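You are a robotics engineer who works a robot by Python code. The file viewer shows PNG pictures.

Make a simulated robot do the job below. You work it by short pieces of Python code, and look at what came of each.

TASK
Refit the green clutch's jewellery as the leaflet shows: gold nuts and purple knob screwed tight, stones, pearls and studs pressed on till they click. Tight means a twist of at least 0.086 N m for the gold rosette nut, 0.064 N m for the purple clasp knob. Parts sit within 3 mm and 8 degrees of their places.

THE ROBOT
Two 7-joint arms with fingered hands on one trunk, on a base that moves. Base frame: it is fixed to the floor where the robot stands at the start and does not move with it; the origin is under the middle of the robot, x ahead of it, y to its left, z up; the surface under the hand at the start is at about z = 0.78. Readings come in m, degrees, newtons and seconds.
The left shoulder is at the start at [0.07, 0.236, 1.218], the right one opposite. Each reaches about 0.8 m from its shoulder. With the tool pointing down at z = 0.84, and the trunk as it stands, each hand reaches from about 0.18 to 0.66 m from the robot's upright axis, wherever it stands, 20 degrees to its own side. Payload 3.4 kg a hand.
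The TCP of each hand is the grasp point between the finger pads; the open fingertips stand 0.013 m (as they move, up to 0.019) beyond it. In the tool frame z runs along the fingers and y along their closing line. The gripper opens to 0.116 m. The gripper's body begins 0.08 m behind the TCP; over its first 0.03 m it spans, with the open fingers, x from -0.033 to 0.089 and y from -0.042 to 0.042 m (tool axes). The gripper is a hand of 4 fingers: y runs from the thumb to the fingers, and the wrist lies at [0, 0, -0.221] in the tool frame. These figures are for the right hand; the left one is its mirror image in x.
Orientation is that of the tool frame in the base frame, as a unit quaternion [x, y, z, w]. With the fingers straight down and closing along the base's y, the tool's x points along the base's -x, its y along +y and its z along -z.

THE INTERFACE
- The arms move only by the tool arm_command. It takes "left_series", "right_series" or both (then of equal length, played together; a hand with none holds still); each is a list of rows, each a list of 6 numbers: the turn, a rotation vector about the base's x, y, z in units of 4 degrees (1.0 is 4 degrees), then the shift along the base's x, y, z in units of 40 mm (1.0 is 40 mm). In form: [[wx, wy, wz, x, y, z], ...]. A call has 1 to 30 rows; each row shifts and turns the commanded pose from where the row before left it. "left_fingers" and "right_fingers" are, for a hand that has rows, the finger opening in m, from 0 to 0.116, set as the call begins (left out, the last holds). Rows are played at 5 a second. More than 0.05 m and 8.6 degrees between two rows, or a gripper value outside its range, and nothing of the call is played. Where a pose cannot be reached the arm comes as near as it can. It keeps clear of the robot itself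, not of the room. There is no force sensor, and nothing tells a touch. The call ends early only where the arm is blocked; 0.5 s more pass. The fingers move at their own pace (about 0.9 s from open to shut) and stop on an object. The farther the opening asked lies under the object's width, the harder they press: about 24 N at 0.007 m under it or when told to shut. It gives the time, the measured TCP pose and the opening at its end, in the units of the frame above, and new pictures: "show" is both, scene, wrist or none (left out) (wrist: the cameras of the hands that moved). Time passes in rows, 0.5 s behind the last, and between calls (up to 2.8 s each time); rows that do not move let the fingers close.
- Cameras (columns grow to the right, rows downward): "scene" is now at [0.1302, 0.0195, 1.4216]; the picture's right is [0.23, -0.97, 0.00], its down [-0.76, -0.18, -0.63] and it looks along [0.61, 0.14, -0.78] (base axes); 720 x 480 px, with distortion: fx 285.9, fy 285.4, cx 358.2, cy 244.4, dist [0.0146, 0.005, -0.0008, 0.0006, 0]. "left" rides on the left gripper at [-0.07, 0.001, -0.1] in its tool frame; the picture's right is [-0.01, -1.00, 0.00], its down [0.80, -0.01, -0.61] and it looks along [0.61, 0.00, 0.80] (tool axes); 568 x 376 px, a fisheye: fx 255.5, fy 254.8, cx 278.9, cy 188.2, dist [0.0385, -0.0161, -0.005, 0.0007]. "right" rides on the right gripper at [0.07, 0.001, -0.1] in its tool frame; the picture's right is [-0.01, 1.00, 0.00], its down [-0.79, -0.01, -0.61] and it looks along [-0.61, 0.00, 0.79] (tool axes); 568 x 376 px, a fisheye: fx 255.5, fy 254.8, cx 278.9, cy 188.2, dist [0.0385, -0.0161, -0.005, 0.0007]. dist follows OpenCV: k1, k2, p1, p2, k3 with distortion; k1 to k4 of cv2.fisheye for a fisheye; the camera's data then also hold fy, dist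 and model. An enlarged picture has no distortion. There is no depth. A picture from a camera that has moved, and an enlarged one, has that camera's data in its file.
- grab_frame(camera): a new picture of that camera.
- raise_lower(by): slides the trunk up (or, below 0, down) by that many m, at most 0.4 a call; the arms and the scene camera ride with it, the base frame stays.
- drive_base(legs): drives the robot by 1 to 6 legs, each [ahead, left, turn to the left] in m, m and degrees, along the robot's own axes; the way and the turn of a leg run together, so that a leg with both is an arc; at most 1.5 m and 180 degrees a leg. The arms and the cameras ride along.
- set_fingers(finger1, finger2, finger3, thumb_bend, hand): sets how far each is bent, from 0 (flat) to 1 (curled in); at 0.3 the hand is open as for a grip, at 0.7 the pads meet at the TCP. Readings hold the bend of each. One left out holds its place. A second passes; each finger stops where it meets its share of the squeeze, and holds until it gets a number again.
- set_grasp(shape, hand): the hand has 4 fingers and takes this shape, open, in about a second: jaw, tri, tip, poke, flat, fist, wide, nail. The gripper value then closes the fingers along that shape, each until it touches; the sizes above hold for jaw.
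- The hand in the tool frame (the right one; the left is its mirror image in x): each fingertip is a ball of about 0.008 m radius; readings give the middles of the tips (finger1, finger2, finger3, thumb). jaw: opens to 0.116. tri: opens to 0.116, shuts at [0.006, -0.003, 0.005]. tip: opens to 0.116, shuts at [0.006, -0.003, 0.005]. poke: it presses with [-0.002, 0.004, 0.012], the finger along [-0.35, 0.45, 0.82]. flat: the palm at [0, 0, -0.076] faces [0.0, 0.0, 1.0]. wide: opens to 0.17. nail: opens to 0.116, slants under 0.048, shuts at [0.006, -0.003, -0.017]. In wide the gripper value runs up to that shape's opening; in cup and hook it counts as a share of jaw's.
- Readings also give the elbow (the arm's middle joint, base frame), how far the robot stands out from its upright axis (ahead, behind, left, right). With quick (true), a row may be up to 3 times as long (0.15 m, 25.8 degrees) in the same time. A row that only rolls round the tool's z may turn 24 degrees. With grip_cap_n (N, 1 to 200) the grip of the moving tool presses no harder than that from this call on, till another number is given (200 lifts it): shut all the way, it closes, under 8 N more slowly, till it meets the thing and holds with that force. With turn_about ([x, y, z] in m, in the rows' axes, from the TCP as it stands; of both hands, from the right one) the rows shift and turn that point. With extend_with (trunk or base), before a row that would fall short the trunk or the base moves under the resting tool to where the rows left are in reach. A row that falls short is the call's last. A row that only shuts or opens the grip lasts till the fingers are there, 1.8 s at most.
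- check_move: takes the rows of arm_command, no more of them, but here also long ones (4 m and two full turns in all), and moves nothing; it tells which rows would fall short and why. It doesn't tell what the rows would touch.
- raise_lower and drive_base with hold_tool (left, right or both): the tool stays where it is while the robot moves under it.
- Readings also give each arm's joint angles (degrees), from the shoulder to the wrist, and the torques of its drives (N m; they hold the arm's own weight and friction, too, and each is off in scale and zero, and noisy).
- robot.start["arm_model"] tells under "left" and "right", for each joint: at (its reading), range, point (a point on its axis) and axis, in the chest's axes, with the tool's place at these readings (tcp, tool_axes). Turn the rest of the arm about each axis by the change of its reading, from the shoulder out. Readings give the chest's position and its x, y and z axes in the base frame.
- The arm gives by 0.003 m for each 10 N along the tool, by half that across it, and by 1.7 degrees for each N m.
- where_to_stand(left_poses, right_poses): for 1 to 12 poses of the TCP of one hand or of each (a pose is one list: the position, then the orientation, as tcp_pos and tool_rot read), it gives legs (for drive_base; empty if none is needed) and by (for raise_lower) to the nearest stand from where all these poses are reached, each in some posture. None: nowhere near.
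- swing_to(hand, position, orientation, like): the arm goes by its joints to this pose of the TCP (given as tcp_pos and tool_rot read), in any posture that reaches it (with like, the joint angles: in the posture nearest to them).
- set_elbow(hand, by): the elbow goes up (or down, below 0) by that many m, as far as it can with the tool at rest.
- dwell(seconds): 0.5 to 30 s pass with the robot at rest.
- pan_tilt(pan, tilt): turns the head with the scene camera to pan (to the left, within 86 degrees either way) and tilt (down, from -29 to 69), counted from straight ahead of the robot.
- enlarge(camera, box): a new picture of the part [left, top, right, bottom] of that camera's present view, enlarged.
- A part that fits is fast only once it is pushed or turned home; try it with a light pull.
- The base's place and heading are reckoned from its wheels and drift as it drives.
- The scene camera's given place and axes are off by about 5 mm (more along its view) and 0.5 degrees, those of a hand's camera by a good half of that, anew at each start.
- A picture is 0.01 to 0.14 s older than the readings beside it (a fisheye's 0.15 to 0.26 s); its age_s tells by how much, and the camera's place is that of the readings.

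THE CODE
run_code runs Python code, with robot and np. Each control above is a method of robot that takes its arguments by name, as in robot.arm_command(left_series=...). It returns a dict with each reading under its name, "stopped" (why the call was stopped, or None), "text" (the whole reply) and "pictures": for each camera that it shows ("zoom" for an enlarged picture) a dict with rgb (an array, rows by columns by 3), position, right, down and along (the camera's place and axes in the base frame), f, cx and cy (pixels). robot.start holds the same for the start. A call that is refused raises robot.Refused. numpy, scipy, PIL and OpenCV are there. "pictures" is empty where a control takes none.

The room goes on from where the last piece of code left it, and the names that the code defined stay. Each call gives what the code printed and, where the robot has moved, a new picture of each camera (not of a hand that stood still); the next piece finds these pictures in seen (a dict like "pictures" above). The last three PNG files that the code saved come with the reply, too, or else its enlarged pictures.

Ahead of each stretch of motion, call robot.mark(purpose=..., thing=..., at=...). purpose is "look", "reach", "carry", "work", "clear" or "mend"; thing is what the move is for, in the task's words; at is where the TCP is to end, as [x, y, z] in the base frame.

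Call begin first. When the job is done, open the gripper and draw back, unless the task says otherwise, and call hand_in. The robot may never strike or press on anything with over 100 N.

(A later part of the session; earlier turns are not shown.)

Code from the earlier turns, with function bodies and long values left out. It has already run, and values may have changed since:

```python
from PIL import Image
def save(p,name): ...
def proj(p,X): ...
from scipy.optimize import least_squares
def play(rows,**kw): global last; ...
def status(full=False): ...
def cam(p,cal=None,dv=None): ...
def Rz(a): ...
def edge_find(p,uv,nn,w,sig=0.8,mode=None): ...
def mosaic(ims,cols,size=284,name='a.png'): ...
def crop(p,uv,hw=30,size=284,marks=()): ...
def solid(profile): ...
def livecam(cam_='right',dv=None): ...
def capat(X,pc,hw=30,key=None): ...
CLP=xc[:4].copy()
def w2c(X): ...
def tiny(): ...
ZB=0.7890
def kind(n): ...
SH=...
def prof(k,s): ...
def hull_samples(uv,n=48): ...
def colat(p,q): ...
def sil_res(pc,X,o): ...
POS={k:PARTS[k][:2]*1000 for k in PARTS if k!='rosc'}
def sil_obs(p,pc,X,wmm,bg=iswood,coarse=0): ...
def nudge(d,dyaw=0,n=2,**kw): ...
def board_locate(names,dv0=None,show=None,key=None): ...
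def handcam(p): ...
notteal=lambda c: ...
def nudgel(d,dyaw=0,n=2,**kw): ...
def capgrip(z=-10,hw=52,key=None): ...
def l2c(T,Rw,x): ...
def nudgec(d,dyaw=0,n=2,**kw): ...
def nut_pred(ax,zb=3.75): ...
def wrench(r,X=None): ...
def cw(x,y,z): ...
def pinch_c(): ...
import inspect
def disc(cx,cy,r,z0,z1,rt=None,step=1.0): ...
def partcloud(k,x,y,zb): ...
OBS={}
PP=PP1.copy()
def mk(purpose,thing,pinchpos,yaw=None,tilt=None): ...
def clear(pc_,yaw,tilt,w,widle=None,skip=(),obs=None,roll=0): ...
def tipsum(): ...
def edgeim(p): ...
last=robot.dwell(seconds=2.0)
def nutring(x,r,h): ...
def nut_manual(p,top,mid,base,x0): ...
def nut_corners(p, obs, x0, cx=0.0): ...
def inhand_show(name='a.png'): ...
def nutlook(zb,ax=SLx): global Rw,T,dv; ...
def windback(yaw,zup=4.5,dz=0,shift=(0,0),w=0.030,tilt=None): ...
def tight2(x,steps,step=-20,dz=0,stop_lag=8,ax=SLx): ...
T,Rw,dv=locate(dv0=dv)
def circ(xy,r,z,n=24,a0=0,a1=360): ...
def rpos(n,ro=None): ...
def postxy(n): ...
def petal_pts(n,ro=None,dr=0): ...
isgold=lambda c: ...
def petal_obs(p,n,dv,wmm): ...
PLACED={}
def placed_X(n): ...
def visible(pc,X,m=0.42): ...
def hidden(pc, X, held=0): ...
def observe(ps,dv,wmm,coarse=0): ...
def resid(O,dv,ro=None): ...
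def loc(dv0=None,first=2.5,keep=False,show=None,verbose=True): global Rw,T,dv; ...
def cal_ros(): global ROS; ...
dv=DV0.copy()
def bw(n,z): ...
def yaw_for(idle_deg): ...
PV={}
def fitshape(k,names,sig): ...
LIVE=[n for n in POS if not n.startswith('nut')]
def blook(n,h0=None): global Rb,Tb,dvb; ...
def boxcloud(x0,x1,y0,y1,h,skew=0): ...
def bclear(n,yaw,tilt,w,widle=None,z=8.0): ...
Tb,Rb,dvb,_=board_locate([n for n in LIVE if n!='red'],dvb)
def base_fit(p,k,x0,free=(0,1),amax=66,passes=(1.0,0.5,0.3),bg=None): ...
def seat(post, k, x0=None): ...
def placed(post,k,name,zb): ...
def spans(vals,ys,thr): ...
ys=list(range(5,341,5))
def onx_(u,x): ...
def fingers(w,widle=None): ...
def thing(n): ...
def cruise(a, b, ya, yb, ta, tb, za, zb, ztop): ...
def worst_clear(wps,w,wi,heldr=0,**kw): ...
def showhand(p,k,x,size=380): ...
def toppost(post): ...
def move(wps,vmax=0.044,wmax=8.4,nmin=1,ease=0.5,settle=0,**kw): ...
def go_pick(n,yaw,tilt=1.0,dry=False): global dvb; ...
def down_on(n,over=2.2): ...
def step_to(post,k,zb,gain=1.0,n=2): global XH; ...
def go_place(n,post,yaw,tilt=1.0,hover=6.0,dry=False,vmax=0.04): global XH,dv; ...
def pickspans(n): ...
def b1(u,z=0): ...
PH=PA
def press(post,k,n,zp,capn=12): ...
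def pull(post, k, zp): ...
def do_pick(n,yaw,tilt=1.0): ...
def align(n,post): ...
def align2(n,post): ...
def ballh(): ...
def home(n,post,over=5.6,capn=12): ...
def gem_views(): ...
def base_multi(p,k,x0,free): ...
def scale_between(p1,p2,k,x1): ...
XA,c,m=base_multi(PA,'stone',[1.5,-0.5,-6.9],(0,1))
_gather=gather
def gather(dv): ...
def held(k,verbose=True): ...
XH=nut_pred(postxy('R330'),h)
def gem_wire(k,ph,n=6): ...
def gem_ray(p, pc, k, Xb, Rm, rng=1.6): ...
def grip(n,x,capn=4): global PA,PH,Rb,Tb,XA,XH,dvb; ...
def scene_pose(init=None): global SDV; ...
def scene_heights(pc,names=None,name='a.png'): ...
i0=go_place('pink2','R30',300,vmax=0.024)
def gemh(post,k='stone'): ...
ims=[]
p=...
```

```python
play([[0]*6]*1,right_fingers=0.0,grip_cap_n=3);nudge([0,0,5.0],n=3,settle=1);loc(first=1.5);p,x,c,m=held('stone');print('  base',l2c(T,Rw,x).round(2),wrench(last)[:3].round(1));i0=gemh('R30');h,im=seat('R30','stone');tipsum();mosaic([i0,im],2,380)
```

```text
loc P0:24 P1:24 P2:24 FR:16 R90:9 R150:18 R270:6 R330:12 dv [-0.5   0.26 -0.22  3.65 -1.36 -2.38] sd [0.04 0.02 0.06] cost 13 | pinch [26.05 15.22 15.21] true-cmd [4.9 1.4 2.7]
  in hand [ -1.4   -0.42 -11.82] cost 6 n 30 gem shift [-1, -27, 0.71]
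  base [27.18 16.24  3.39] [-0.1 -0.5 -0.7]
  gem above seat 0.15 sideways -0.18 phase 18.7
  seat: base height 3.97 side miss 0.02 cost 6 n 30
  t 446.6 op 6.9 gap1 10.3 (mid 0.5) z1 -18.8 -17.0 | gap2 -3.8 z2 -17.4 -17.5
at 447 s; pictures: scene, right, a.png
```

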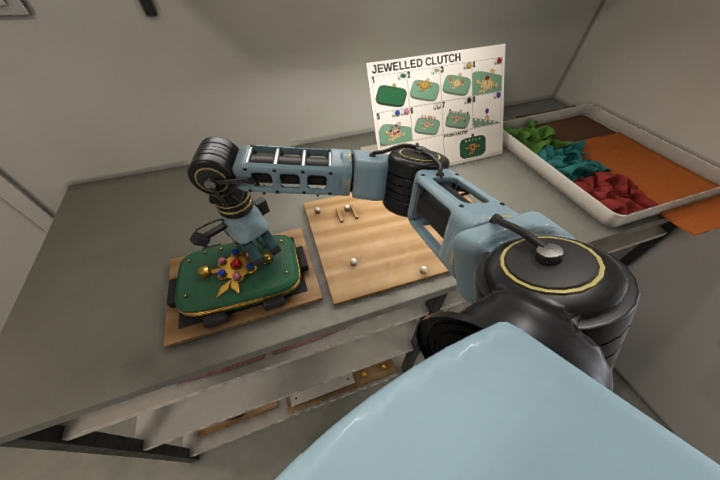

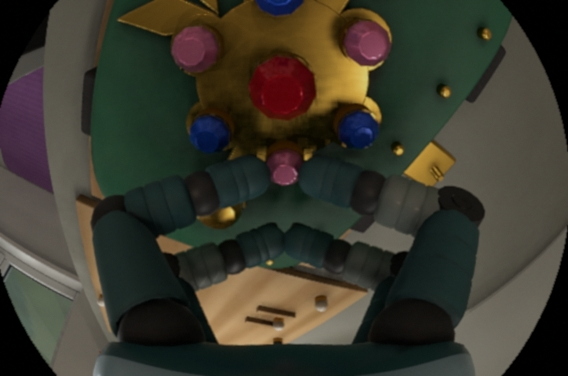

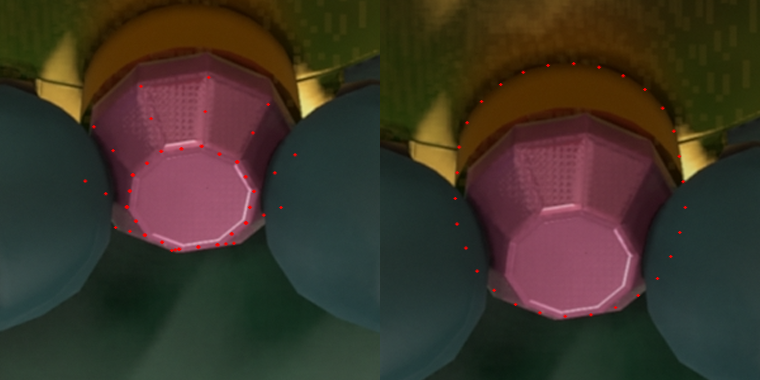

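```python
d=np.r_[postxy('R30'),10.3]-pinch_c();print(d)
nudgec([d[0],d[1],d[2]-1.0],n=3,settle=1,right_fingers=0.017);loc(first=1.5);print(wrench(last))
play([[0]*6]*3,right_fingers=0.0,grip_cap_n=9);tipsum();loc(first=1.5);print(wrench(last),ballh()-3.7);ims=[gemh('R30')]
for i in range(3):
    nudge([0,0,2.2],n=1,settle=1);loc(first=1.5);print('  F',wrench(last)[:3].round(1),'tips %.1f'%(ballh()-3.7));ims.append(gemh('R30'))
    if ballh()-3.7>11.5:break
mosaic(ims,4,380)
```

```text
[ 0.8691  0.8667 -4.9075]
loc P0:24 P1:24 P2:24 FR:24 R90:9 R150:15 R270:6 R330:10 dv [-0.29  0.29 -0.41  4.35 -0.7  -1.88] sd [0.03 0.02 0.05] cost 17 | pinch [27.15 15.05 10.64] true-cmd [3.8 1.1 4. ]
[ 0.4842 -0.2873 -3.8253  0.048 ]
  t 449.1 op 7.4 gap1 12.5 (mid 1.4) z1 -17.1 -17.7 | gap2 -4.1 z2 -18.7 -18.3
loc P0:24 P1:24 P2:24 FR:24 R90:9 R150:14 R270:6 R330:10 dv [-0.33  0.32 -0.32  3.9  -1.48 -1.39] sd [0.03 0.02 0.05] cost 17 | pinch [28.2  14.67 10.24] true-cmd [3.5 0.1 3.6]
[ 1.8051  1.6179 -3.3855 -0.053 ] 6.942881679733637
  gem above seat 0.22 sideways -0.17 phase 19.5
loc P0:24 P1:24 P2:24 FR:22 R90:9 R150:15 R270:6 R330:10 dv [-0.27  0.25 -0.33  3.31 -0.74 -1.81] sd [0.03 0.02 0.06] cost 15 | pinch [28.39 14.37 10.58] true-cmd [ 3.2 -0.1  1.8]
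  F [1.7 1.8 0.8] tips 7.4
  gem above seat 0.13 sideways -0.20 phase 19.7
loc P0:24 P1:24 P2:24 R90:10 R150:19 R270:8 R330:12 dv [-0.27  0.43 -0.84  3.05 -2.11 -2.55] sd [0.05 0.02 0.11] cost 13 | pinch [27.68 14.11 15.33] true-cmd [2.9 0.6 4.3]
  F [-0.5  0.1 -2.1] tips 13.1
  gem above seat -0.36 sideways 0.15 phase 21.7
at 451 s; pictures: scene, a.png
```

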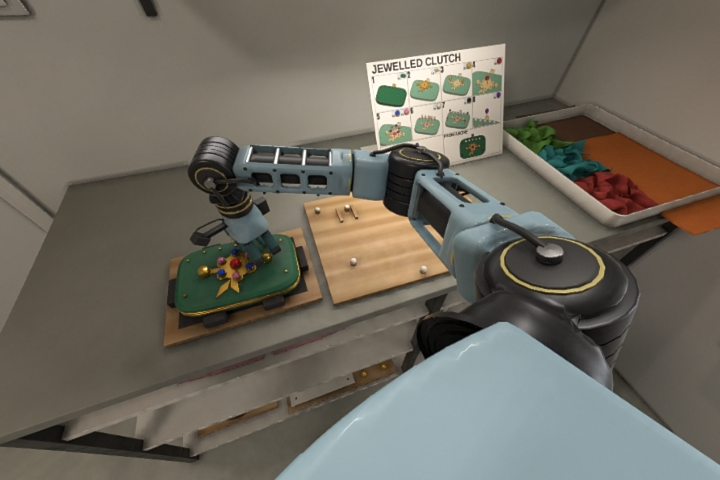

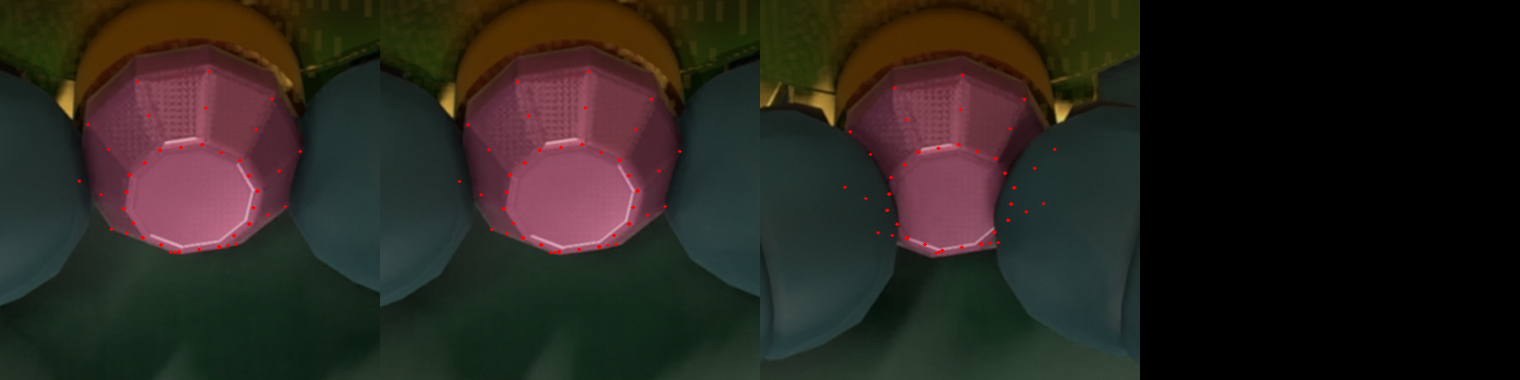

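```python
nudgec([-0.5,1.5,-3.0],n=2,settle=1,right_fingers=0.0,grip_cap_n=16);print(wrench(last));tipsum();loc(first=1.5);Image.fromarray(gemh('R30')).save('a.png')
placed('R30','stone','pink2',3.7);SKIP=set()
PN=['P0','P1','P2','P3','P4']
OBS['K']=np.r_[disc(0,91.4,2.5,-6.3,2.4)]
def postspans(n,extra=(),k='pearl',z=8.0,w=10.5,tilt=1,thr=1.5):
    ob=dict(OBS)
    for m in extra:ob[m]=partcloud('pearl' if m[0]=='P' else 'black',*postxy(m),0)
    v=[min(clear([*postxy(n),z],y,tilt,w,-3,skip=[n],obs=ob))[0] for y in ys];return spans(v,ys,thr),max(v)
for i,n in enumerate(PN):
    print(n,'bare',postspans(n),'| left full',postspans(n,PN[:i]),'| right full',postspans(n,PN[i+1:]),'| all',postspans(n,[m for m in PN if m!=n]))
for n in['FL','FR','NL','NR']:print(n,postspans(n,PN))
for n in LIVE:pickspans(n)
```

```text
[ 2.6523  2.1979 -8.1353 -0.0337]
  t 451.4 op 4.2 gap1 6.6 (mid 2.0) z1 -18.4 -18.6 | gap2 -4.3 z2 -18.5 -17.2
loc P0:24 P1:24 P2:24 FR:15 R90:9 R150:19 R270:8 R330:13 dv [-0.47  0.28 -0.98  2.11 -2.02 -0.9 ] sd [0.04 0.02 0.06] cost 18 | pinch [27.59 14.27 15.48] true-cmd [1.6 0.2 7.5]
  gem above seat -0.30 sideways 0.24 phase 21.6
P0 bare ([(5, 80), (300, 300), (325, 340)], 11.9) | left full ([(5, 80), (300, 300), (325, 340)], 11.9) | right full ([(30, 80), (330, 330)], 11.9) | all ([(30, 80), (330, 330)], 11.9)
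P1 bare ([(5, 55)], 10.9) | left full ([(30, 45)], 4.7) | right full ([(30, 55)], 6.9) | all ([(30, 45)], 4.7)
P2 bare ([(25, 40), (325, 335)], 3.6) | left full ([(30, 30), (325, 330)], 2.4) | right full ([(30, 40), (330, 330)], 2.6) | all ([(30, 30), (330, 330)], 2.2)
P3 bare ([(5, 20), (310, 340)], 10.6) | left full ([(310, 330)], 6.2) | right full ([(315, 330)], 4.5) | all ([(315, 330)], 4.3)
P4 bare ([(5, 35), (60, 60), (285, 340)], 12.4) | left full ([(30, 30), (285, 330)], 12.4) | right full ([(5, 35), (60, 60), (285, 340)], 12.4) | all ([(30, 30), (285, 330)], 12.4)
FL ([(55, 115), (145, 155)], 15.7)
FR ([(5, 20), (205, 215), (250, 310)], 16.2)
NL ([(25, 35), (70, 215), (250, 260)], 37.2)
NR ([(105, 115), (145, 295), (325, 335)], 36.5)
pearl1 [(-35, 195), (265, 270)]
pearl2 [(265, 275)]
pearl3 [(-35, -15), (-5, 15), (110, 130), (145, 165), (175, 250)]
pearl4 [(-40, 285)]
pearl5 [(-40, 285)]
black1 [(-30, -15), (0, 10), (30, 165), (180, 195), (215, 250), (270, 285)]
black2 [(150, 215)]
black3 [(-40, 25), (255, 285)]
black4 [(-40, 285)]
knob [(20, 40), (60, 215), (240, 260)]
at 451 s; pictures: scene, a.png
```

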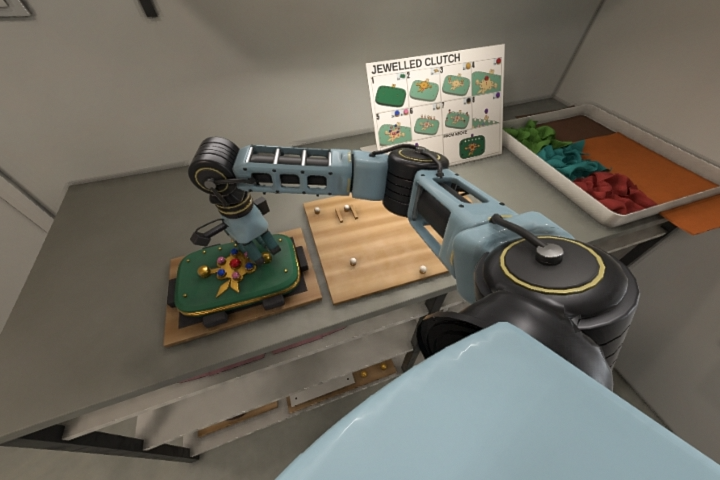

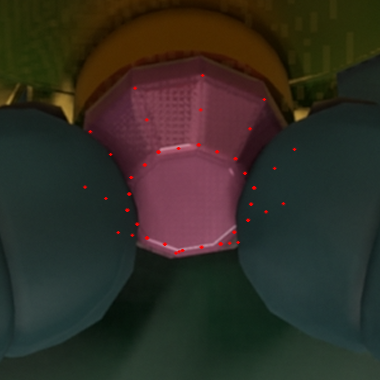

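```python
GEMZ={'stone':4.35,'red':4.05}
def gather(dv):
    L=[g for g in _gather(dv) if g[1] not in SKIP];pc=livecam(dv=dv)
    for n,(k,zb) in PLACED.items():
        if k not in GEMZ or n in SKIP:continue
        X=cw(*postxy(n),zb+9)
        if visible(pc,X,0.62) and proj(pc,X)[0][1]>15 and not any(hidden(pc,X+d) for d in np.array([[0,0,0],[.007,0,0],[-.007,0,0],[0,.007,0],[0,-.007,0]])):
            L.append(('gem',n,capat(X,pc,hw=int(np.clip((0.021 if k=='red' else 0.016)/np.linalg.norm(X-pc['position'])*265,24,70)))))
    return L
_observe=observe;_resid=resid
def observe(ps,dv,wmm,coarse=0):
    O=_observe([g for g in ps if g[0]!='gem'],dv,wmm)
    for t,n,p in ps:
        if t!='gem':continue
        k=PLACED[n][0];Xb=cw(*postxy(n),GEMZ[k]);pc=cam(p,None,dv);Xc=Xb+[0,0,0.0112]
        if '_gem' not in p or wmm>1.0:
            x,_=gem_ray(p,pc,k,Xb,Rz(CLP[3]),rng=2.8 if wmm>2 else 1.2);p['_gem']=proj(pc,Xc+Rz(CLP[3])@np.r_[x[:2],0]*1e-3)[0]
        O.append(dict(t='gem',n=n,p=p,X=Xc,u=p['_gem'],k=p['f']/np.linalg.norm(Xc-pc['position'])*1e-3,w=np.ones(2)))
    return O
def resid(O,dv,ro=None):
    a=[o for o in O if o['t']!='gem'];r=np.concatenate([(proj(cam(o['p'],None,dv),o['X'])[0]-o['u'])/o['k']/0.25 for o in O if o['t']=='gem']+[np.zeros(0)])
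    return np.r_[_resid(a,dv,ro) if a else [],2.2*np.sign(r)*np.sqrt(np.log1p(r*r))]
O=loc(first=1.5);print([(o['n'],((proj(cam(o['p'],None,dv),o['X'])[0]-o['u'])/o['k']).round(2).tolist()) for o in O if o['t']=='gem'])
print([(y,bclear('pearl2',y,1,23,z=9)) for y in(262,266,270,274,278)]);go_pick('pearl2',271,dry=True);tiny()
```

```text
loc P0:24 P1:24 P2:24 FR:15 R90:9 R150:18 R270:8 R330:13 C:2 R90:2 R150:2 R270:2 R330:2 dv [-0.46  0.28 -0.98  2.1  -2.02 -0.89] sd [0.03 0.02 0.06] cost 31 | pinch [27.59 14.26 15.5 ] true-cmd [1.6 0.2 7.5]
[('C', [0.35, 0.28]), ('R90', [0.07, -0.03]), ('R150', [-0.06, 0.72]), ('R270', [-0.08, -0.4]), ('R330', [-0.09, 0.01])]
[(262, (5.6, 'railR')), (266, (5.5, 'railR')), (270, (4.1, 'railR')), (274, (2.8, 'railR')), (278, (1.5, 'railR'))]
(10, [-4.0, 9.0, 18.0, 31.0, 35.0, 46.0, 60.0, 44.0, 36.0, 21.0, 7.0], 'ik 0.00', 'j7', array([-132., -141.]))
at 451 s; pictures: t.png
```

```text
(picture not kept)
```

```python
def free_down(n,zt=8.7):
    x,i0,h=blook(n)
    nudgel([x[0],x[1]+0.3,x[2]+zt-0.4],n=3,settle=1);print('  F',wrench(last)[:3].round(1));tipsum()
    x,i1,h=blook(n);return x,h,[i0,i1]
go_pick('pearl2',268);status()
x,i0,h=blook('pearl2');Image.fromarray(i0).save('a.png');save(livecam(),'b.png')
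```

```text
(10, [-4.0, 9.0, 18.0, 31.0, 35.0, 46.0, 60.0, 44.0, 36.0, 21.0, 7.0], 'ik 0.00', 'j7', array([-132., -137.]))
t 454.6 stop None tcp [0.7475 0.1756 0.7977] yaw 268.0 err mm [3.4 2.1 4.6] deg [-0.13  0.15  0.38] open 0.0232
  q [60.3, 64.3, -64.4, 76.8, -102.6, 86.5, -137.4] tau [11.43, 4.13, 5.83, 0.95, 0.01, 0.1, 0.06]
board ['pearl2', 'pearl3'] dv [-0.13 -0.06  0.4   1.64 -0.03 -1.5 ] height 23.4 +-0.5 pinch-cmd [3.1 3.3 2.6]
fit pearl [ -0.34   2.01 -23.1   -0.    -0.05   0.  ] n 29 cost 10.0
at 455 s; pictures: scene, right, a.png, b.png
```

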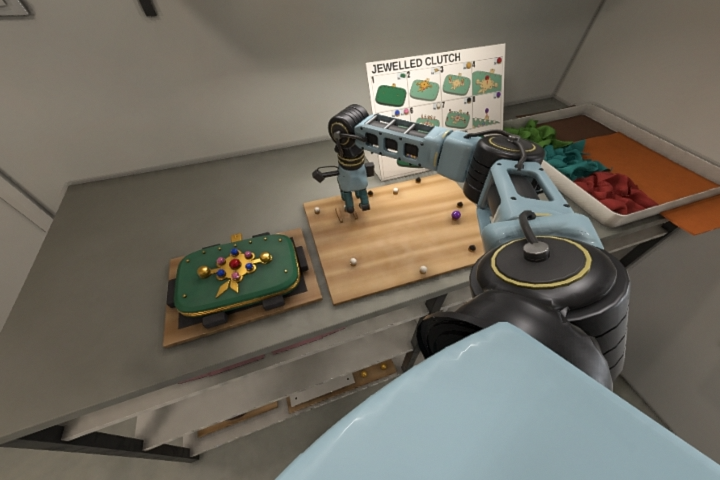

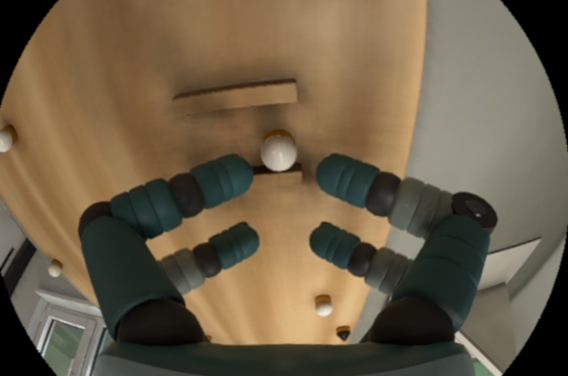

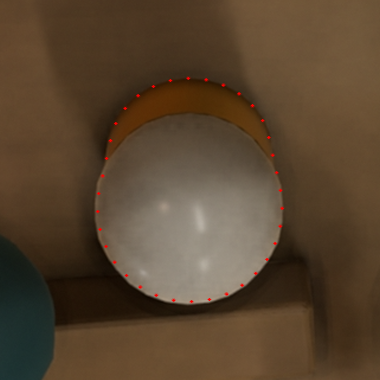

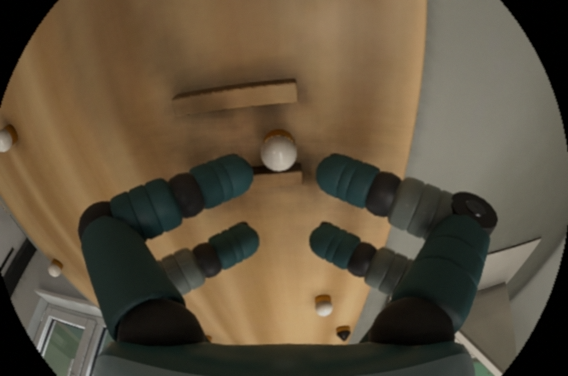

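```python
dv_red=np.array([0.01,-0.54,0.24,0.65,-0.26,-1.57])
def sphere_fit(p,pc,Xc,r=7.3,wmm=0.8):
    # direction and angular radius of a pearl's ball
    d=Xc-pc['position'];L=np.linalg.norm(d);u=d/L;e1=np.cross(u,[0,0,1.]);e1/=np.linalg.norm(e1);e2=np.cross(u,e1);a=np.linspace(0,2*np.pi,60,endpoint=False)
    def ring(x):
        c=u+x[0]*e1+x[1]*e2;c/=np.linalg.norm(c);f1=np.cross(c,e2);f1/=np.linalg.norm(f1);f2=np.cross(c,f1);return c,proj(pc,pc['position']+0.1*(np.cos(x[2])*c+np.sin(x[2])*(np.outer(np.cos(a),f1)+np.outer(np.sin(a),f2))))
    x=np.array([0,0,np.arcsin(r*1e-3/L)]);k=p['f']/L*1e-3
    for w in(wmm*2,wmm,0.35,0.25):
        c,uv=ring(x);t=np.roll(uv,-1,0)-np.roll(uv,1,0);nn=np.c_[t[:,1],-t[:,0]];nn/=np.linalg.norm(nn,axis=1)[:,None];nn*=np.sign(((uv-uv.mean(0))*nn).sum(1))[:,None]
        e,g=edge_find(p,uv,nn,max(2,w*k));o=colat(p,e+nn*max(3,.4*k));i=colat(p,e-nn*max(3,.4*k))
        gold=(o[:,2]<o[:,0]*0.35)&(o[:,0]>o[:,1]);wt=(g>3)*(i[:,2]>o[:,2]*1.25)*(i[:,2]>i[:,0]*0.7)*(~gold)*notteal(o)*1.0
        x=least_squares(lambda y:((ring(y)[1]-e)*nn).sum(1)*wt/0.5,x,loss='soft_l1',x_scale=1e-3,diff_step=None).x
    c,uv=ring(x);return c,x[2],uv[wt>0],int(wt.sum())
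p=PV['pearl4'];pc=cam(p,None,dv_red);c,ang,uv,m=sphere_fit(p,pc,bw('pearl4',9.4));L=(pc['position'][2]-ZB-0.0094)/-c[2];print('r if centre at 9.4: %.3f'%(L*np.sin(ang)*1000),m,(pc['position']+L*c)*1000,POS['pearl4'])
p=capgrip(z=-23,hw=60);ph=handcam(p);c,ang,uv,m=sphere_fit(p,ph,np.array([-.34,2,-23.1+9.4])*1e-3)
for r in(7.27,7.35,7.45,7.5):print(r,(ph['position']+c*r*1e-3/np.sin(ang))*1000-[0,0,9.4],m)
Image.fromarray(crop(p,uv.mean(0),110,500,marks=uv)).save('a.png');print(SH['pearl'])
```

```text
r if centre at 9.4: 7.372 24 [572.1625 222.896  798.4   ] [571.9998 222.9333]
7.27 [  0.514    2.0788 -21.5084] 15
7.35 [ -0.0675   2.0879 -22.504 ] 15
7.45 [ -0.7945   2.0992 -23.7486] 15
7.5 [ -1.158    2.1049 -24.3709] 15
[6.7414 6.     7.2657 9.377 ]
at 455 s; pictures: a.png
```

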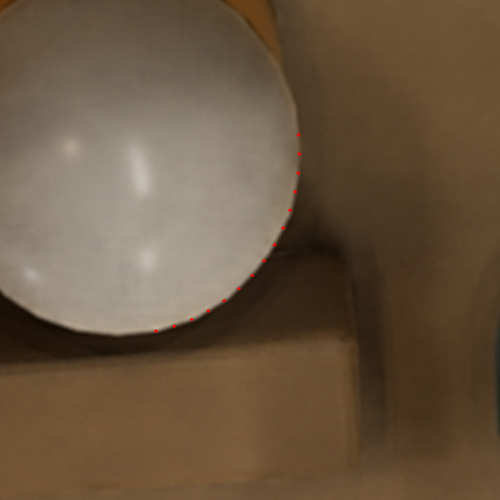

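```python
src=inspect.getsource(board_locate).replace("x[:6]/np.array([.2,.2,.5,1.5,1.5,1.2])","(x[:6]-[0,0,.25,0,0,-1.45])/np.array([.25,.25,.3,1.8,1.2,0.8])");exec(src)
SH['pearl']=np.array([6.85,6.0,7.4,9.4])
x,h,ims=free_down('pearl2');mosaic(ims,2,380)
```

```text
board ['pearl2', 'pearl3'] dv [-0.22 -0.07  0.38  1.65  0.19 -1.5 ] height 23.4 +-0.4 pinch-cmd [3.1 3.6 2.6]
fit pearl [ -0.47   2.06 -23.12  -0.    -0.14  -0.1 ] n 31 cost 5.6
  F [-0.2  0.1 -0.7]
  t 455.7 op 23.2 gap1 23.9 (mid 0.3) z1 -17.9 -16.7 | gap2 21.7 z2 -17.9 -17.9
board ['pearl2', 'pearl3'] dv [-0.26 -0.01  0.32  0.33  2.29 -1.08] height 9.3 +-0.3 pinch-cmd [2.3 4.7 3.3]
fit pearl [-1.45 -1.11 -9.17  0.   -0.01 -0.02] n 35 cost 5.1
at 456 s; pictures: scene, right, a.png
```

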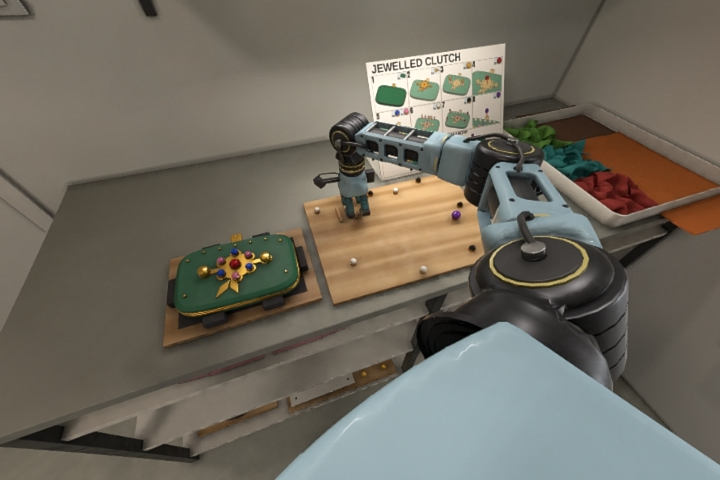

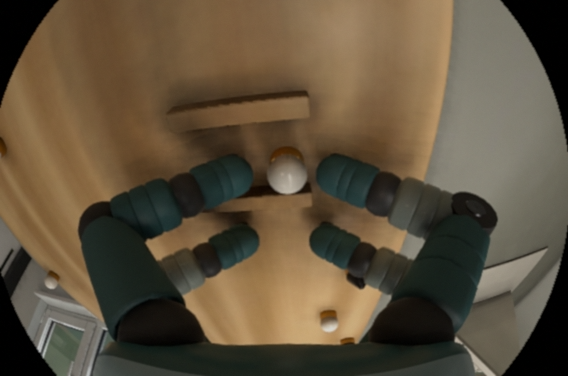

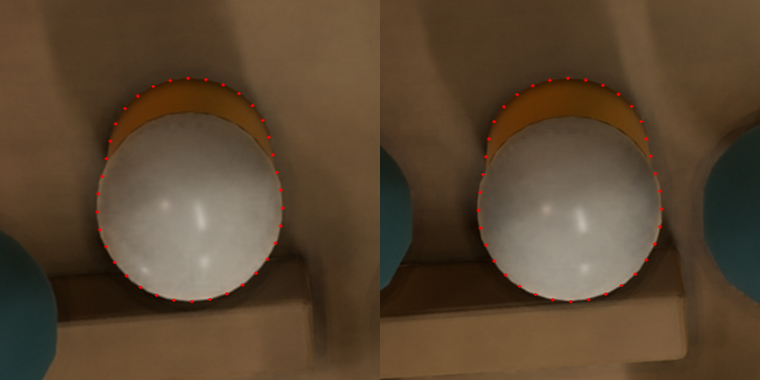

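```python
def grip(n,x,capn=4,h0=7.15):
    global Tb,Rb,dvb,XA,PA,XH,PH
    k=kind(n);play([[0]*6]*6,right_fingers=0.0,grip_cap_n=capn);tipsum();h=h0
    try:
        oth=[m for m in LIVE if m!=n];Tb,Rb,dvb,ps_=board_locate(oth,dvb);hm=((Tb+Rb@PP)[2]-ZB)*1000;w={0:0,1:0.2,2:0.4}.get(len(ps_),0.7);h=w*hm+(1-w)*h0
    except Exception as e: print('no landmarks')
    PA=capgrip(hw=62);XA,c,m=base_multi(PA,k,[x[0],-0.4,-h],(0,1));print('  on board',XA.round(2),'cost %.0f'%c,m)
    XH=XA+[0,0,-0.5];PH=PA;return h,c
nudgel([-1.3,-0.6,-0.6],n=1,settle=1);x,i0,h=blook('pearl2');print(wrench(last))
assert abs(x[0])<0.9
h,c=grip('pearl2',x,h0=h);mosaic([i0,showhand(PA,'pearl',XA)],2,380)
```

```text
board ['pearl2', 'pearl3'] dv [-0.2  -0.06  0.38  1.03  3.4  -1.66] height 8.5 +-0.3 pinch-cmd [1.5 5.6 3.1]
fit pearl [-1.03 -1.38 -8.34 -0.   -0.05 -0.02] n 36 cost 5.4
[-0.1931  0.0229  0.9644  0.0983]
Traceback (most recent call last):
  File "code223", line 10, in <module>
    assert abs(x[0])<0.9
           ^^^^^^^^^^^^^
AssertionError
at 456 s; pictures: scene, 2398_zoom.png, 2399_zoom.png, 2401_zoom.png
```

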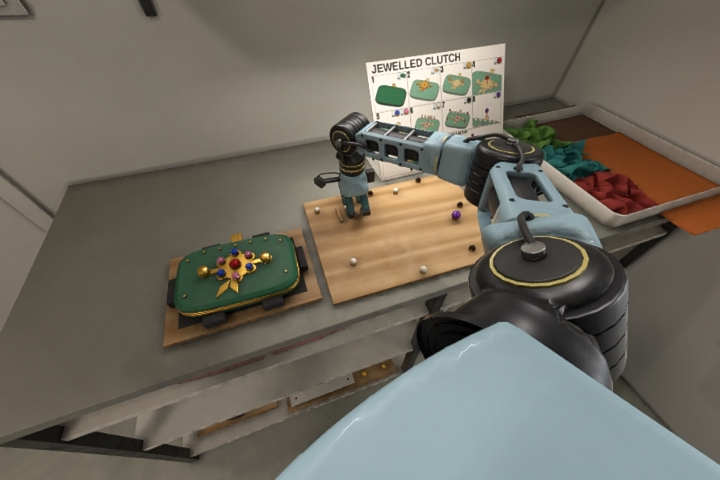

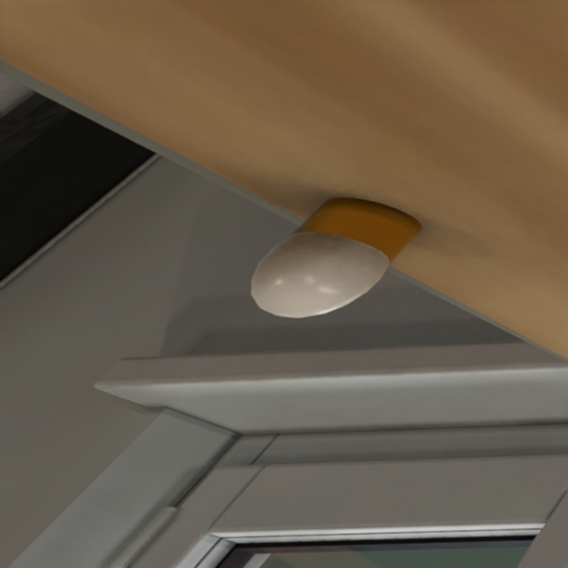

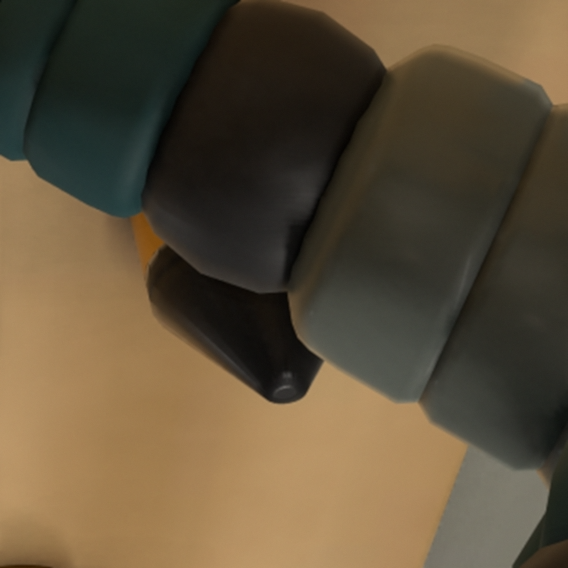

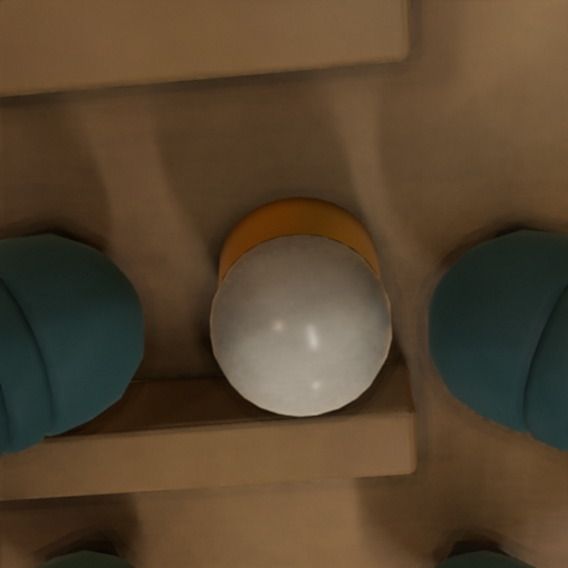

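```python
nudgel([-0.9,-0.6,0],n=1)
h,c=grip('pearl2',[-0.4],h0=8.4);Image.fromarray(showhand(PA,'pearl',XA)).save('a.png')
```

```text
t 458.8 op 7.1 gap1 11.7 (mid 0.4) z1 -17.9 -18.4 | gap2 -3.1 z2 -18.0 -17.5
board ['pearl3', 'black1'] dv [ 0.01  0.04  0.25 -0.47  2.39 -1.66] height 8.2 +-0.4 pinch-cmd [2.5 4.6 2.8]
  on board [ 1.57 -0.17 -8.31] cost 5 30
at 459 s; pictures: scene, right, a.png
```

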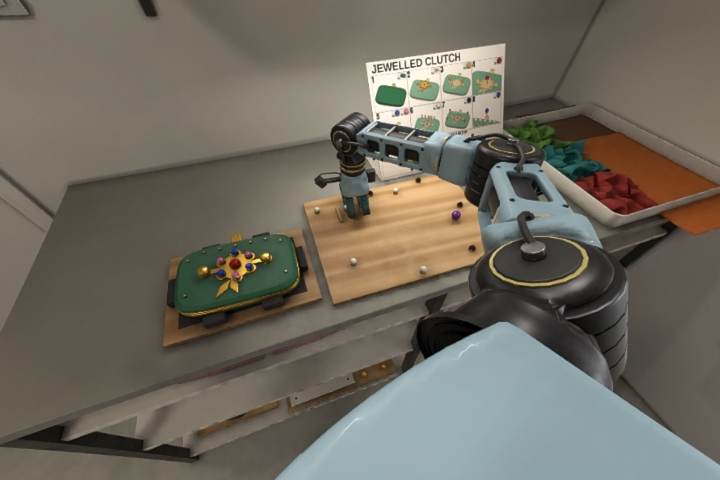

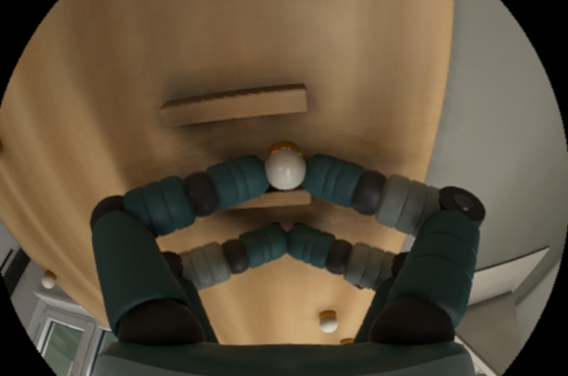

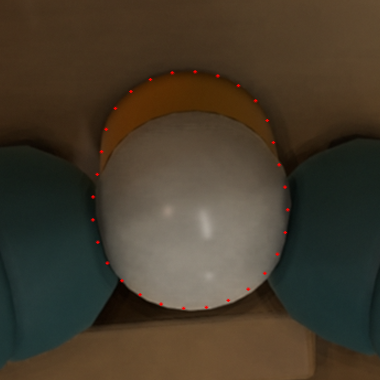

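```python
print([(y,clear([*postxy('P2'),8.0],y,1,10.5,-3,skip=['P2'])) for y in(322,326,330,334,338)])
OFC=np.array([-.004,-.0015,-.003])
i0=go_place('pearl2','P2',331,vmax=0.024,hover=7);mosaic([showhand(PA,'pearl',XA),i0],2,380)
```

```text
[(322, [(1.5, 'ros'), (7.7, 'K')]), (326, [(2.4, 'ros'), (6.0, 'K')]), (330, [(3.2, 'ros'), (4.4, 'K')]), (334, [(4.1, 'ros'), (2.9, 'K')]), (338, [(5.0, 'ros'), (1.4, 'K')])]
(17, [-5.0, 2.0, 15.0, 29.0, 39.0, 48.0, 49.0, 56.0, 52.0, 39.0, 33.0, 33.0, 30.0, 31.0, 26.0, 19.0, 13.0, 2.0], 'ik 0.29', 'j7', array([-138., -171.]))
  t 463.4 op 6.5 gap1 11.7 (mid 0.4) z1 -17.9 -18.4 | gap2 -3.1 z2 -18.0 -17.5
loc P0:24 P1:24 FL:24 NR:24 R30:13 R90:16 R150:20 R330:13 C:2 R90:2 R150:2 R330:2 R30:2 dv [-0.49  0.15 -0.91  1.66 -2.31 -0.19] sd [0.02 0.02 0.14] cost 31 | pinch [ 1.65 59.34 19.46] true-cmd [4.9 0.8 1.5]
  in hand [ 1.57 -0.38 -9.48] cost 6 n 30 gem shift [0, -7, 0.81]
  base [ 0.54 58.17  9.98] miss [0.54 1.  ]
at 463 s; pictures: scene, right, a.png
```

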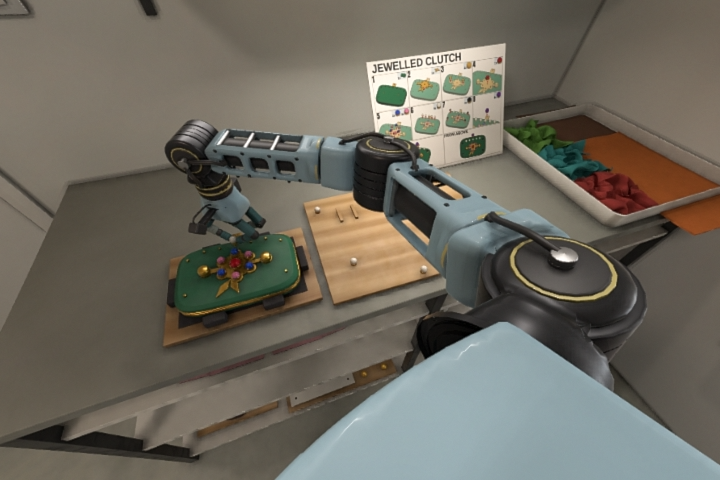

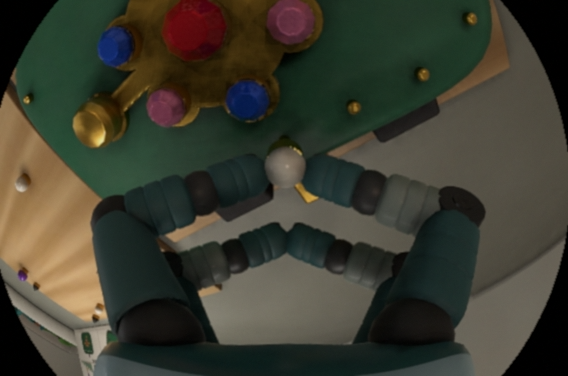

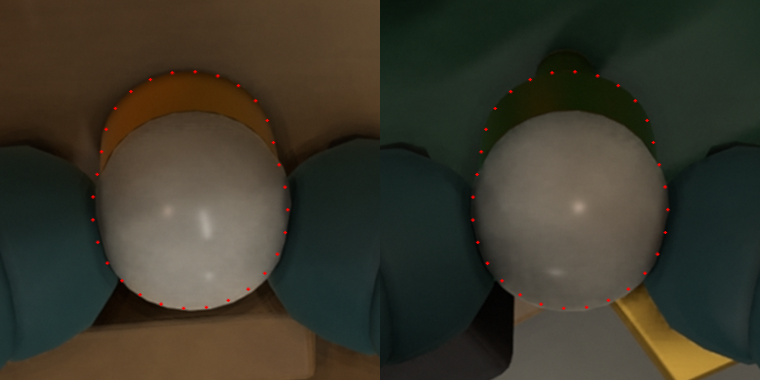

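```python
status();XH=np.array([1.85,-0.38,-9.03])
ims=[step_to('P2','pearl',6.2,gain=0.8)];ims+=align2('pearl2','P2');mosaic(ims,len(ims),380);status()
```

```text
t 463.4 stop None tcp [0.6752 0.4517 0.8345] yaw 331.0 err mm [1.9 2.5 2.6] deg [ 0.25 -0.01  0.15] open 0.0065
  q [76.3, 28.0, -76.1, 68.0, -105.0, 91.9, -172.3] tau [15.14, 0.59, 5.34, 1.75, 0.09, -0.01, -0.06]
loc P0:24 P1:24 FL:24 NR:24 R30:13 R90:15 R150:20 R330:13 C:2 R90:2 R150:2 R330:2 R30:2 dv [-0.34  0.08 -0.78  2.38 -5.58 -0.96] sd [0.02 0.02 0.14] cost 38 | pinch [ 2.48 58.57 15.7 ] true-cmd [ 4.8 -0.3  1.9]
  in hand [ 1.85 -0.41 -8.96] cost 4 n 30 gem shift [0, -7, 0.79]
  asked [-0.32 -0.61 -4.23] went [ 0.83 -0.78 -3.76] base 6.75 miss [ 1.21 -0.  ] F [-0.1 -0.  -0.2]
loc P0:24 P1:24 FL:24 R30:12 R90:14 R150:23 R330:13 C:2 R90:2 R150:2 R330:2 R30:2 dv [-0.4   0.13 -0.98  2.57 -2.74 -1.37] sd [0.02 0.02 0.14] cost 25 | pinch [-0.02 57.85 12.41] true-cmd [4.  0.9 1.6]
  in hand [ 1.85 -0.35 -9.03] cost 7 n 30 gem shift [0, -7, 0.77]
  asked [-1.21  0.   -2.95] went [-2.5  -0.72 -3.29] base 3.38 miss [-1.24 -0.76] F [ 0.1  0.2 -0.2]
loc P0:24 P1:24 FL:24 R30:12 R90:13 R150:22 R330:13 C:2 R90:2 R150:2 R330:2 R30:2 dv [-0.45  0.11 -0.93  2.65 -1.97 -1.74] sd [0.02 0.02 0.13] cost 23 | pinch [ 0.71 57.73 12.54] true-cmd [3.1 1.4 2. ]
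  in hand [ 1.85 -0.34 -9.03] cost 7 n 30 gem shift [0, -7, 0.77]
  asked [ 1.24  0.76 -0.3 ] went [ 0.73 -0.11  0.12] base 3.51 miss [-0.5  -0.87] F [ 0.5  0.2 -1.5]
loc P0:24 P1:24 FL:24 R30:11 R90:13 R150:21 R330:13 C:2 R90:2 R150:2 R330:2 R30:2 dv [-0.36  0.08 -0.89  2.22 -3.42 -1.9 ] sd [0.02 0.02 0.13] cost 24 | pinch [ 1.58 57.85 11.84] true-cmd [2.4 1.  1.8]
  in hand [ 1.85 -0.36 -9.04] cost 6 n 30 gem shift [0, -7, 0.77]
  asked [ 0.5   0.87 -0.51] went [ 0.87  0.11 -0.69] base 2.8 miss [ 0.36 -0.75] F [-0.1 -0.1 -0. ]
t 466.4 stop None tcp [0.6739 0.4517 0.828 ] yaw 331.0 err mm [-0.4  2.7  4. ] deg [ 0.25 -0.01  0.15] open 0.0065
  q [75.6, 27.8, -76.4, 68.0, -105.3, 91.2, -172.1] tau [15.16, 0.07, 5.58, 1.55, 0.06, -0.02, -0.12]
at 466 s; pictures: scene, right, a.png
```

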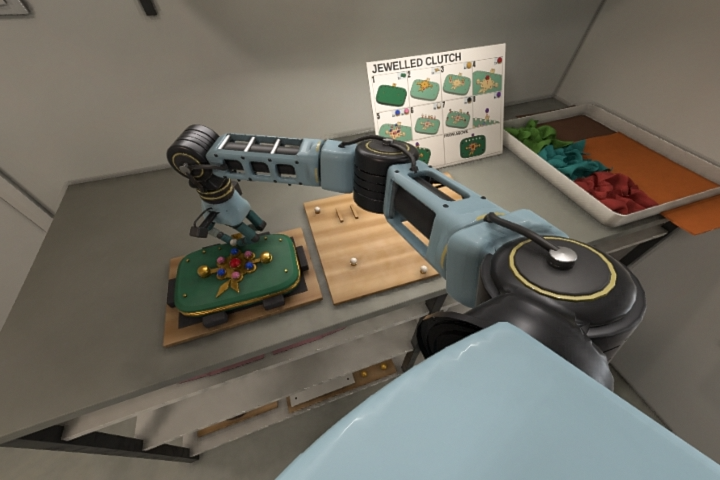

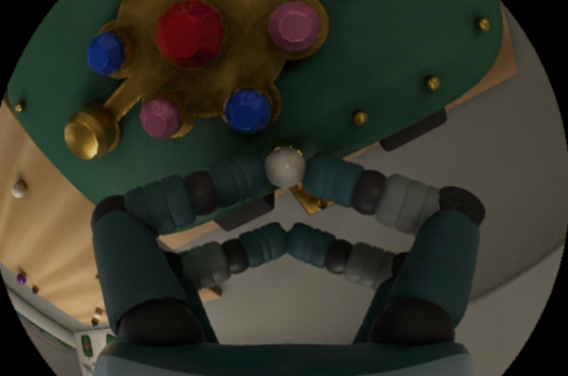

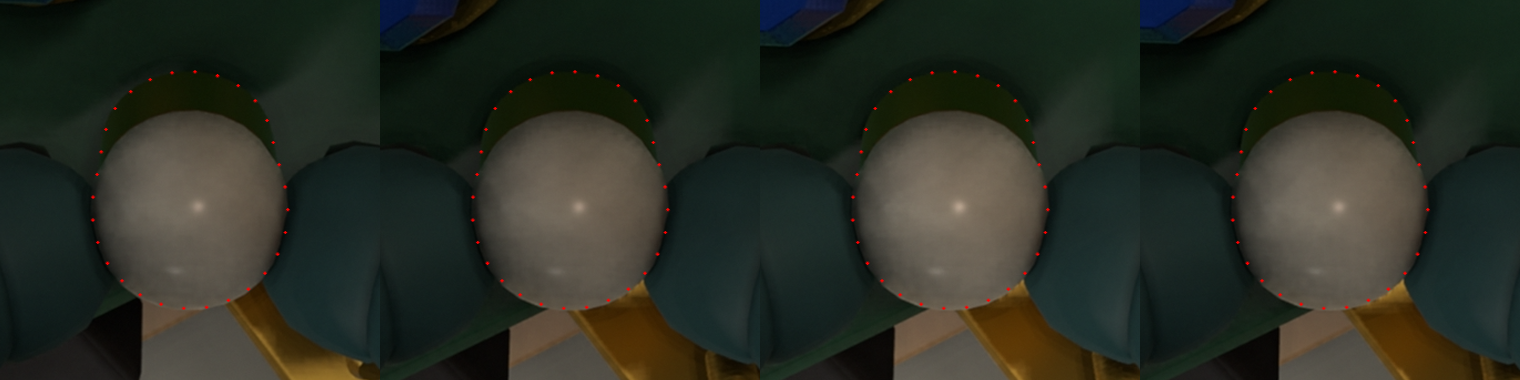

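```python
def seat(post,k,x0=None):
    p=capgrip(hw=62);z0=3.9 if post[0] in 'CR' else 0.1;xp=nut_pred(postxy(post),z0)
    x,c,n=base_multi(p,k,xp+[0,0,1.0],(1,2));b=l2c(T,Rw,x);ph=handcam(p);txt=''
    if k=='pearl':
        S_=solid([(7.4*np.cos(a),9.4+7.4*np.sin(a)) for a in np.radians(np.arange(-80,91,10))]);y=xp.copy()
        for w in(1.5,0.6,0.3):
            o=sil_obs(p,ph,S_+y*1e-3,w,bg=lambda c:notteal(c)&(c[:,2]<70));o['w']=o['w']*(np.abs(o['nn'][:,1])>0.55)
            y[1:]=least_squares(lambda v:sil_res(ph,S_+np.r_[y[0],v]*1e-3,o),y[1:],loss='soft_l1').x
        txt='| by its ball %.2f side %.2f (n %d)'%(l2c(T,Rw,y)[2],y[1]-xp[1],o['w'].sum())
    print('  seat: base height %.2f side miss %.2f cost %.0f n %d'%(b[2],x[1]-xp[1],c,n),txt)
    uv=proj(ph,solid(prof(k,SH[k]))+x*1e-3);return b[2],crop(p,(uv.min(0)+uv.max(0))/2,np.ptp(uv,axis=0).max()*.75,380,marks=hull_samples(uv,30)[0])
h,i0=press('P2','pearl','pearl2',-0.1-XH[2]-4.2,16);print(ballh());Image.fromarray(i0).save('a.png')
```

```text
t 468.0 op 5.5 gap1 5.9 (mid 0.2) z1 -18.8 -18.7 | gap2 -5.9 z2 -18.9 -17.4
  F [ 0.6  0.1 -3. ]
loc P0:24 P1:24 FL:24 R30:7 R90:13 R150:19 R330:12 C:2 R90:2 R150:2 R330:2 R30:2 dv [-0.05  0.41 -0.83  2.1  -3.41 -1.16] sd [0.03 0.02 0.13] cost 23 | pinch [ 1.97 59.97  6.42] true-cmd [3.8 0.3 3.5]
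  seat: base height 0.68 side miss 0.26 cost 5 n 30 | by its ball 0.60 side -0.31 (n 23)
8.166777977696462
at 468 s; pictures: scene, right, a.png
```

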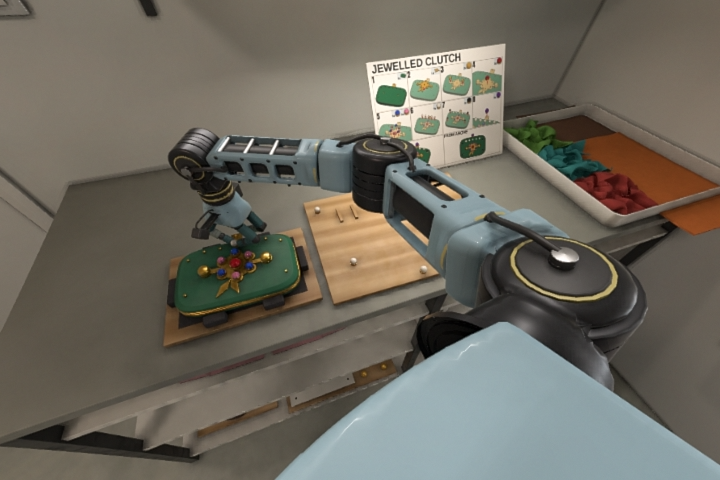

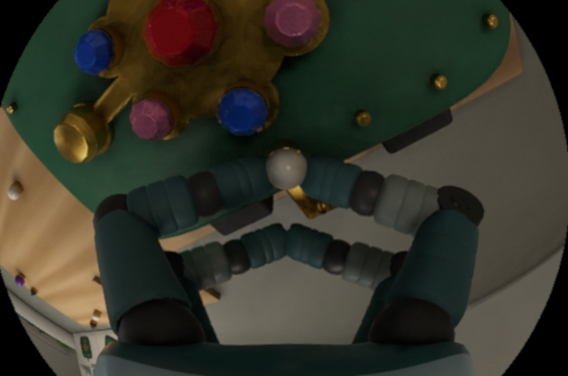

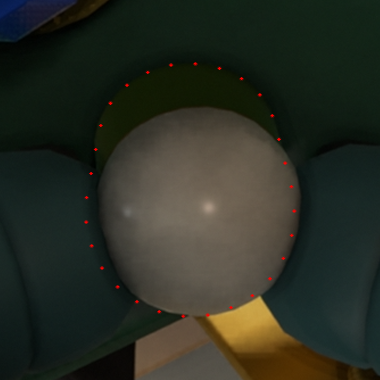

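```python
def over_post(post,zp,w=0.017,tol=0.7,up=1.5):
    d=np.r_[postxy(post),zp]-pinch_c();nudgec([d[0],d[1],d[2]+(up if d[2]>0 else 0)],n=3,settle=1,right_fingers=w);loc(first=1.5)
    for i in range(3):
        x=nut_pred(postxy(post),0);print('  post in the hand',x.round(2))
        if abs(x[0]+0.1)<tol and abs(x[1]+0.4)<1.4 and abs(x[2]+zp)<1.3:break
        nudgel([(x[0]+0.1)*0.9,(x[1]+0.4)*0.8,(x[2]+zp)*0.8],n=1,settle=1);loc(first=1.5)
over_post('P2',13.0);h,i0=seat('P2','pearl');Image.fromarray(i0).save('a.png')
```

```text
loc P0:24 P1:24 FL:24 NR:24 R30:11 R90:13 R150:25 R330:12 C:2 R90:2 R150:2 R330:2 R30:2 dv [-0.3   0.16 -0.85  2.03 -2.67 -1.74] sd [0.02 0.02 0.13] cost 38 | pinch [-0.27 56.92 12.9 ] true-cmd [3.5 0.6 1.9]
  post in the hand [ -0.32  -0.01 -12.9 ]
  seat: base height 0.25 side miss 0.07 cost 4 n 30 | by its ball 0.15 side 0.33 (n 22)
at 469 s; pictures: scene, right, a.png
```

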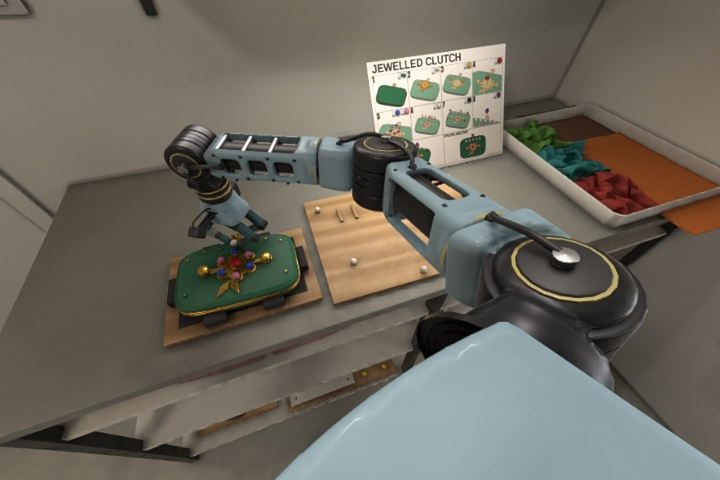

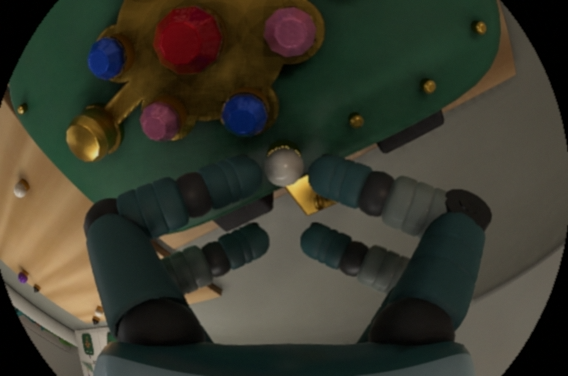

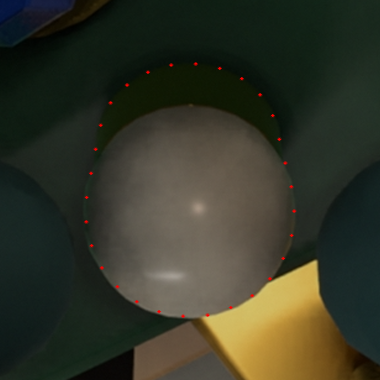

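```python
play([[0]*6]*1,right_fingers=0.0,grip_cap_n=200);nudge([0,0,-4.0],n=2,settle=1);tipsum();print(wrench(last));loc(first=1.5);print(ballh(),nut_pred(postxy('P2'),0));h,i0=seat('P2','pearl');Image.fromarray(i0).save('a.png')
```

```text
t 471.6 op 3.5 gap1 1.2 (mid -1.7) z1 -20.0 -19.3 | gap2 -5.5 z2 -18.8 -19.4
[-2.0173  1.6524 -6.015  -0.0393]
loc P0:24 P1:24 FL:24 NR:24 R30:12 R90:14 R150:24 R330:12 C:2 R90:2 R150:2 R330:2 R30:2 dv [-0.33  0.23 -0.93  2.77 -2.15 -2.83] sd [0.02 0.02 0.14] cost 37 | pinch [ 0.23 57.05 11.78] true-cmd [3.6 0.1 4.8]
14.425781552398778 [  0.002   -0.3453 -11.7736]
  seat: base height -0.22 side miss -0.23 cost 6 n 30 | by its ball -1.25 side 1.32 (n 17)
at 472 s; pictures: scene, right, a.png
```

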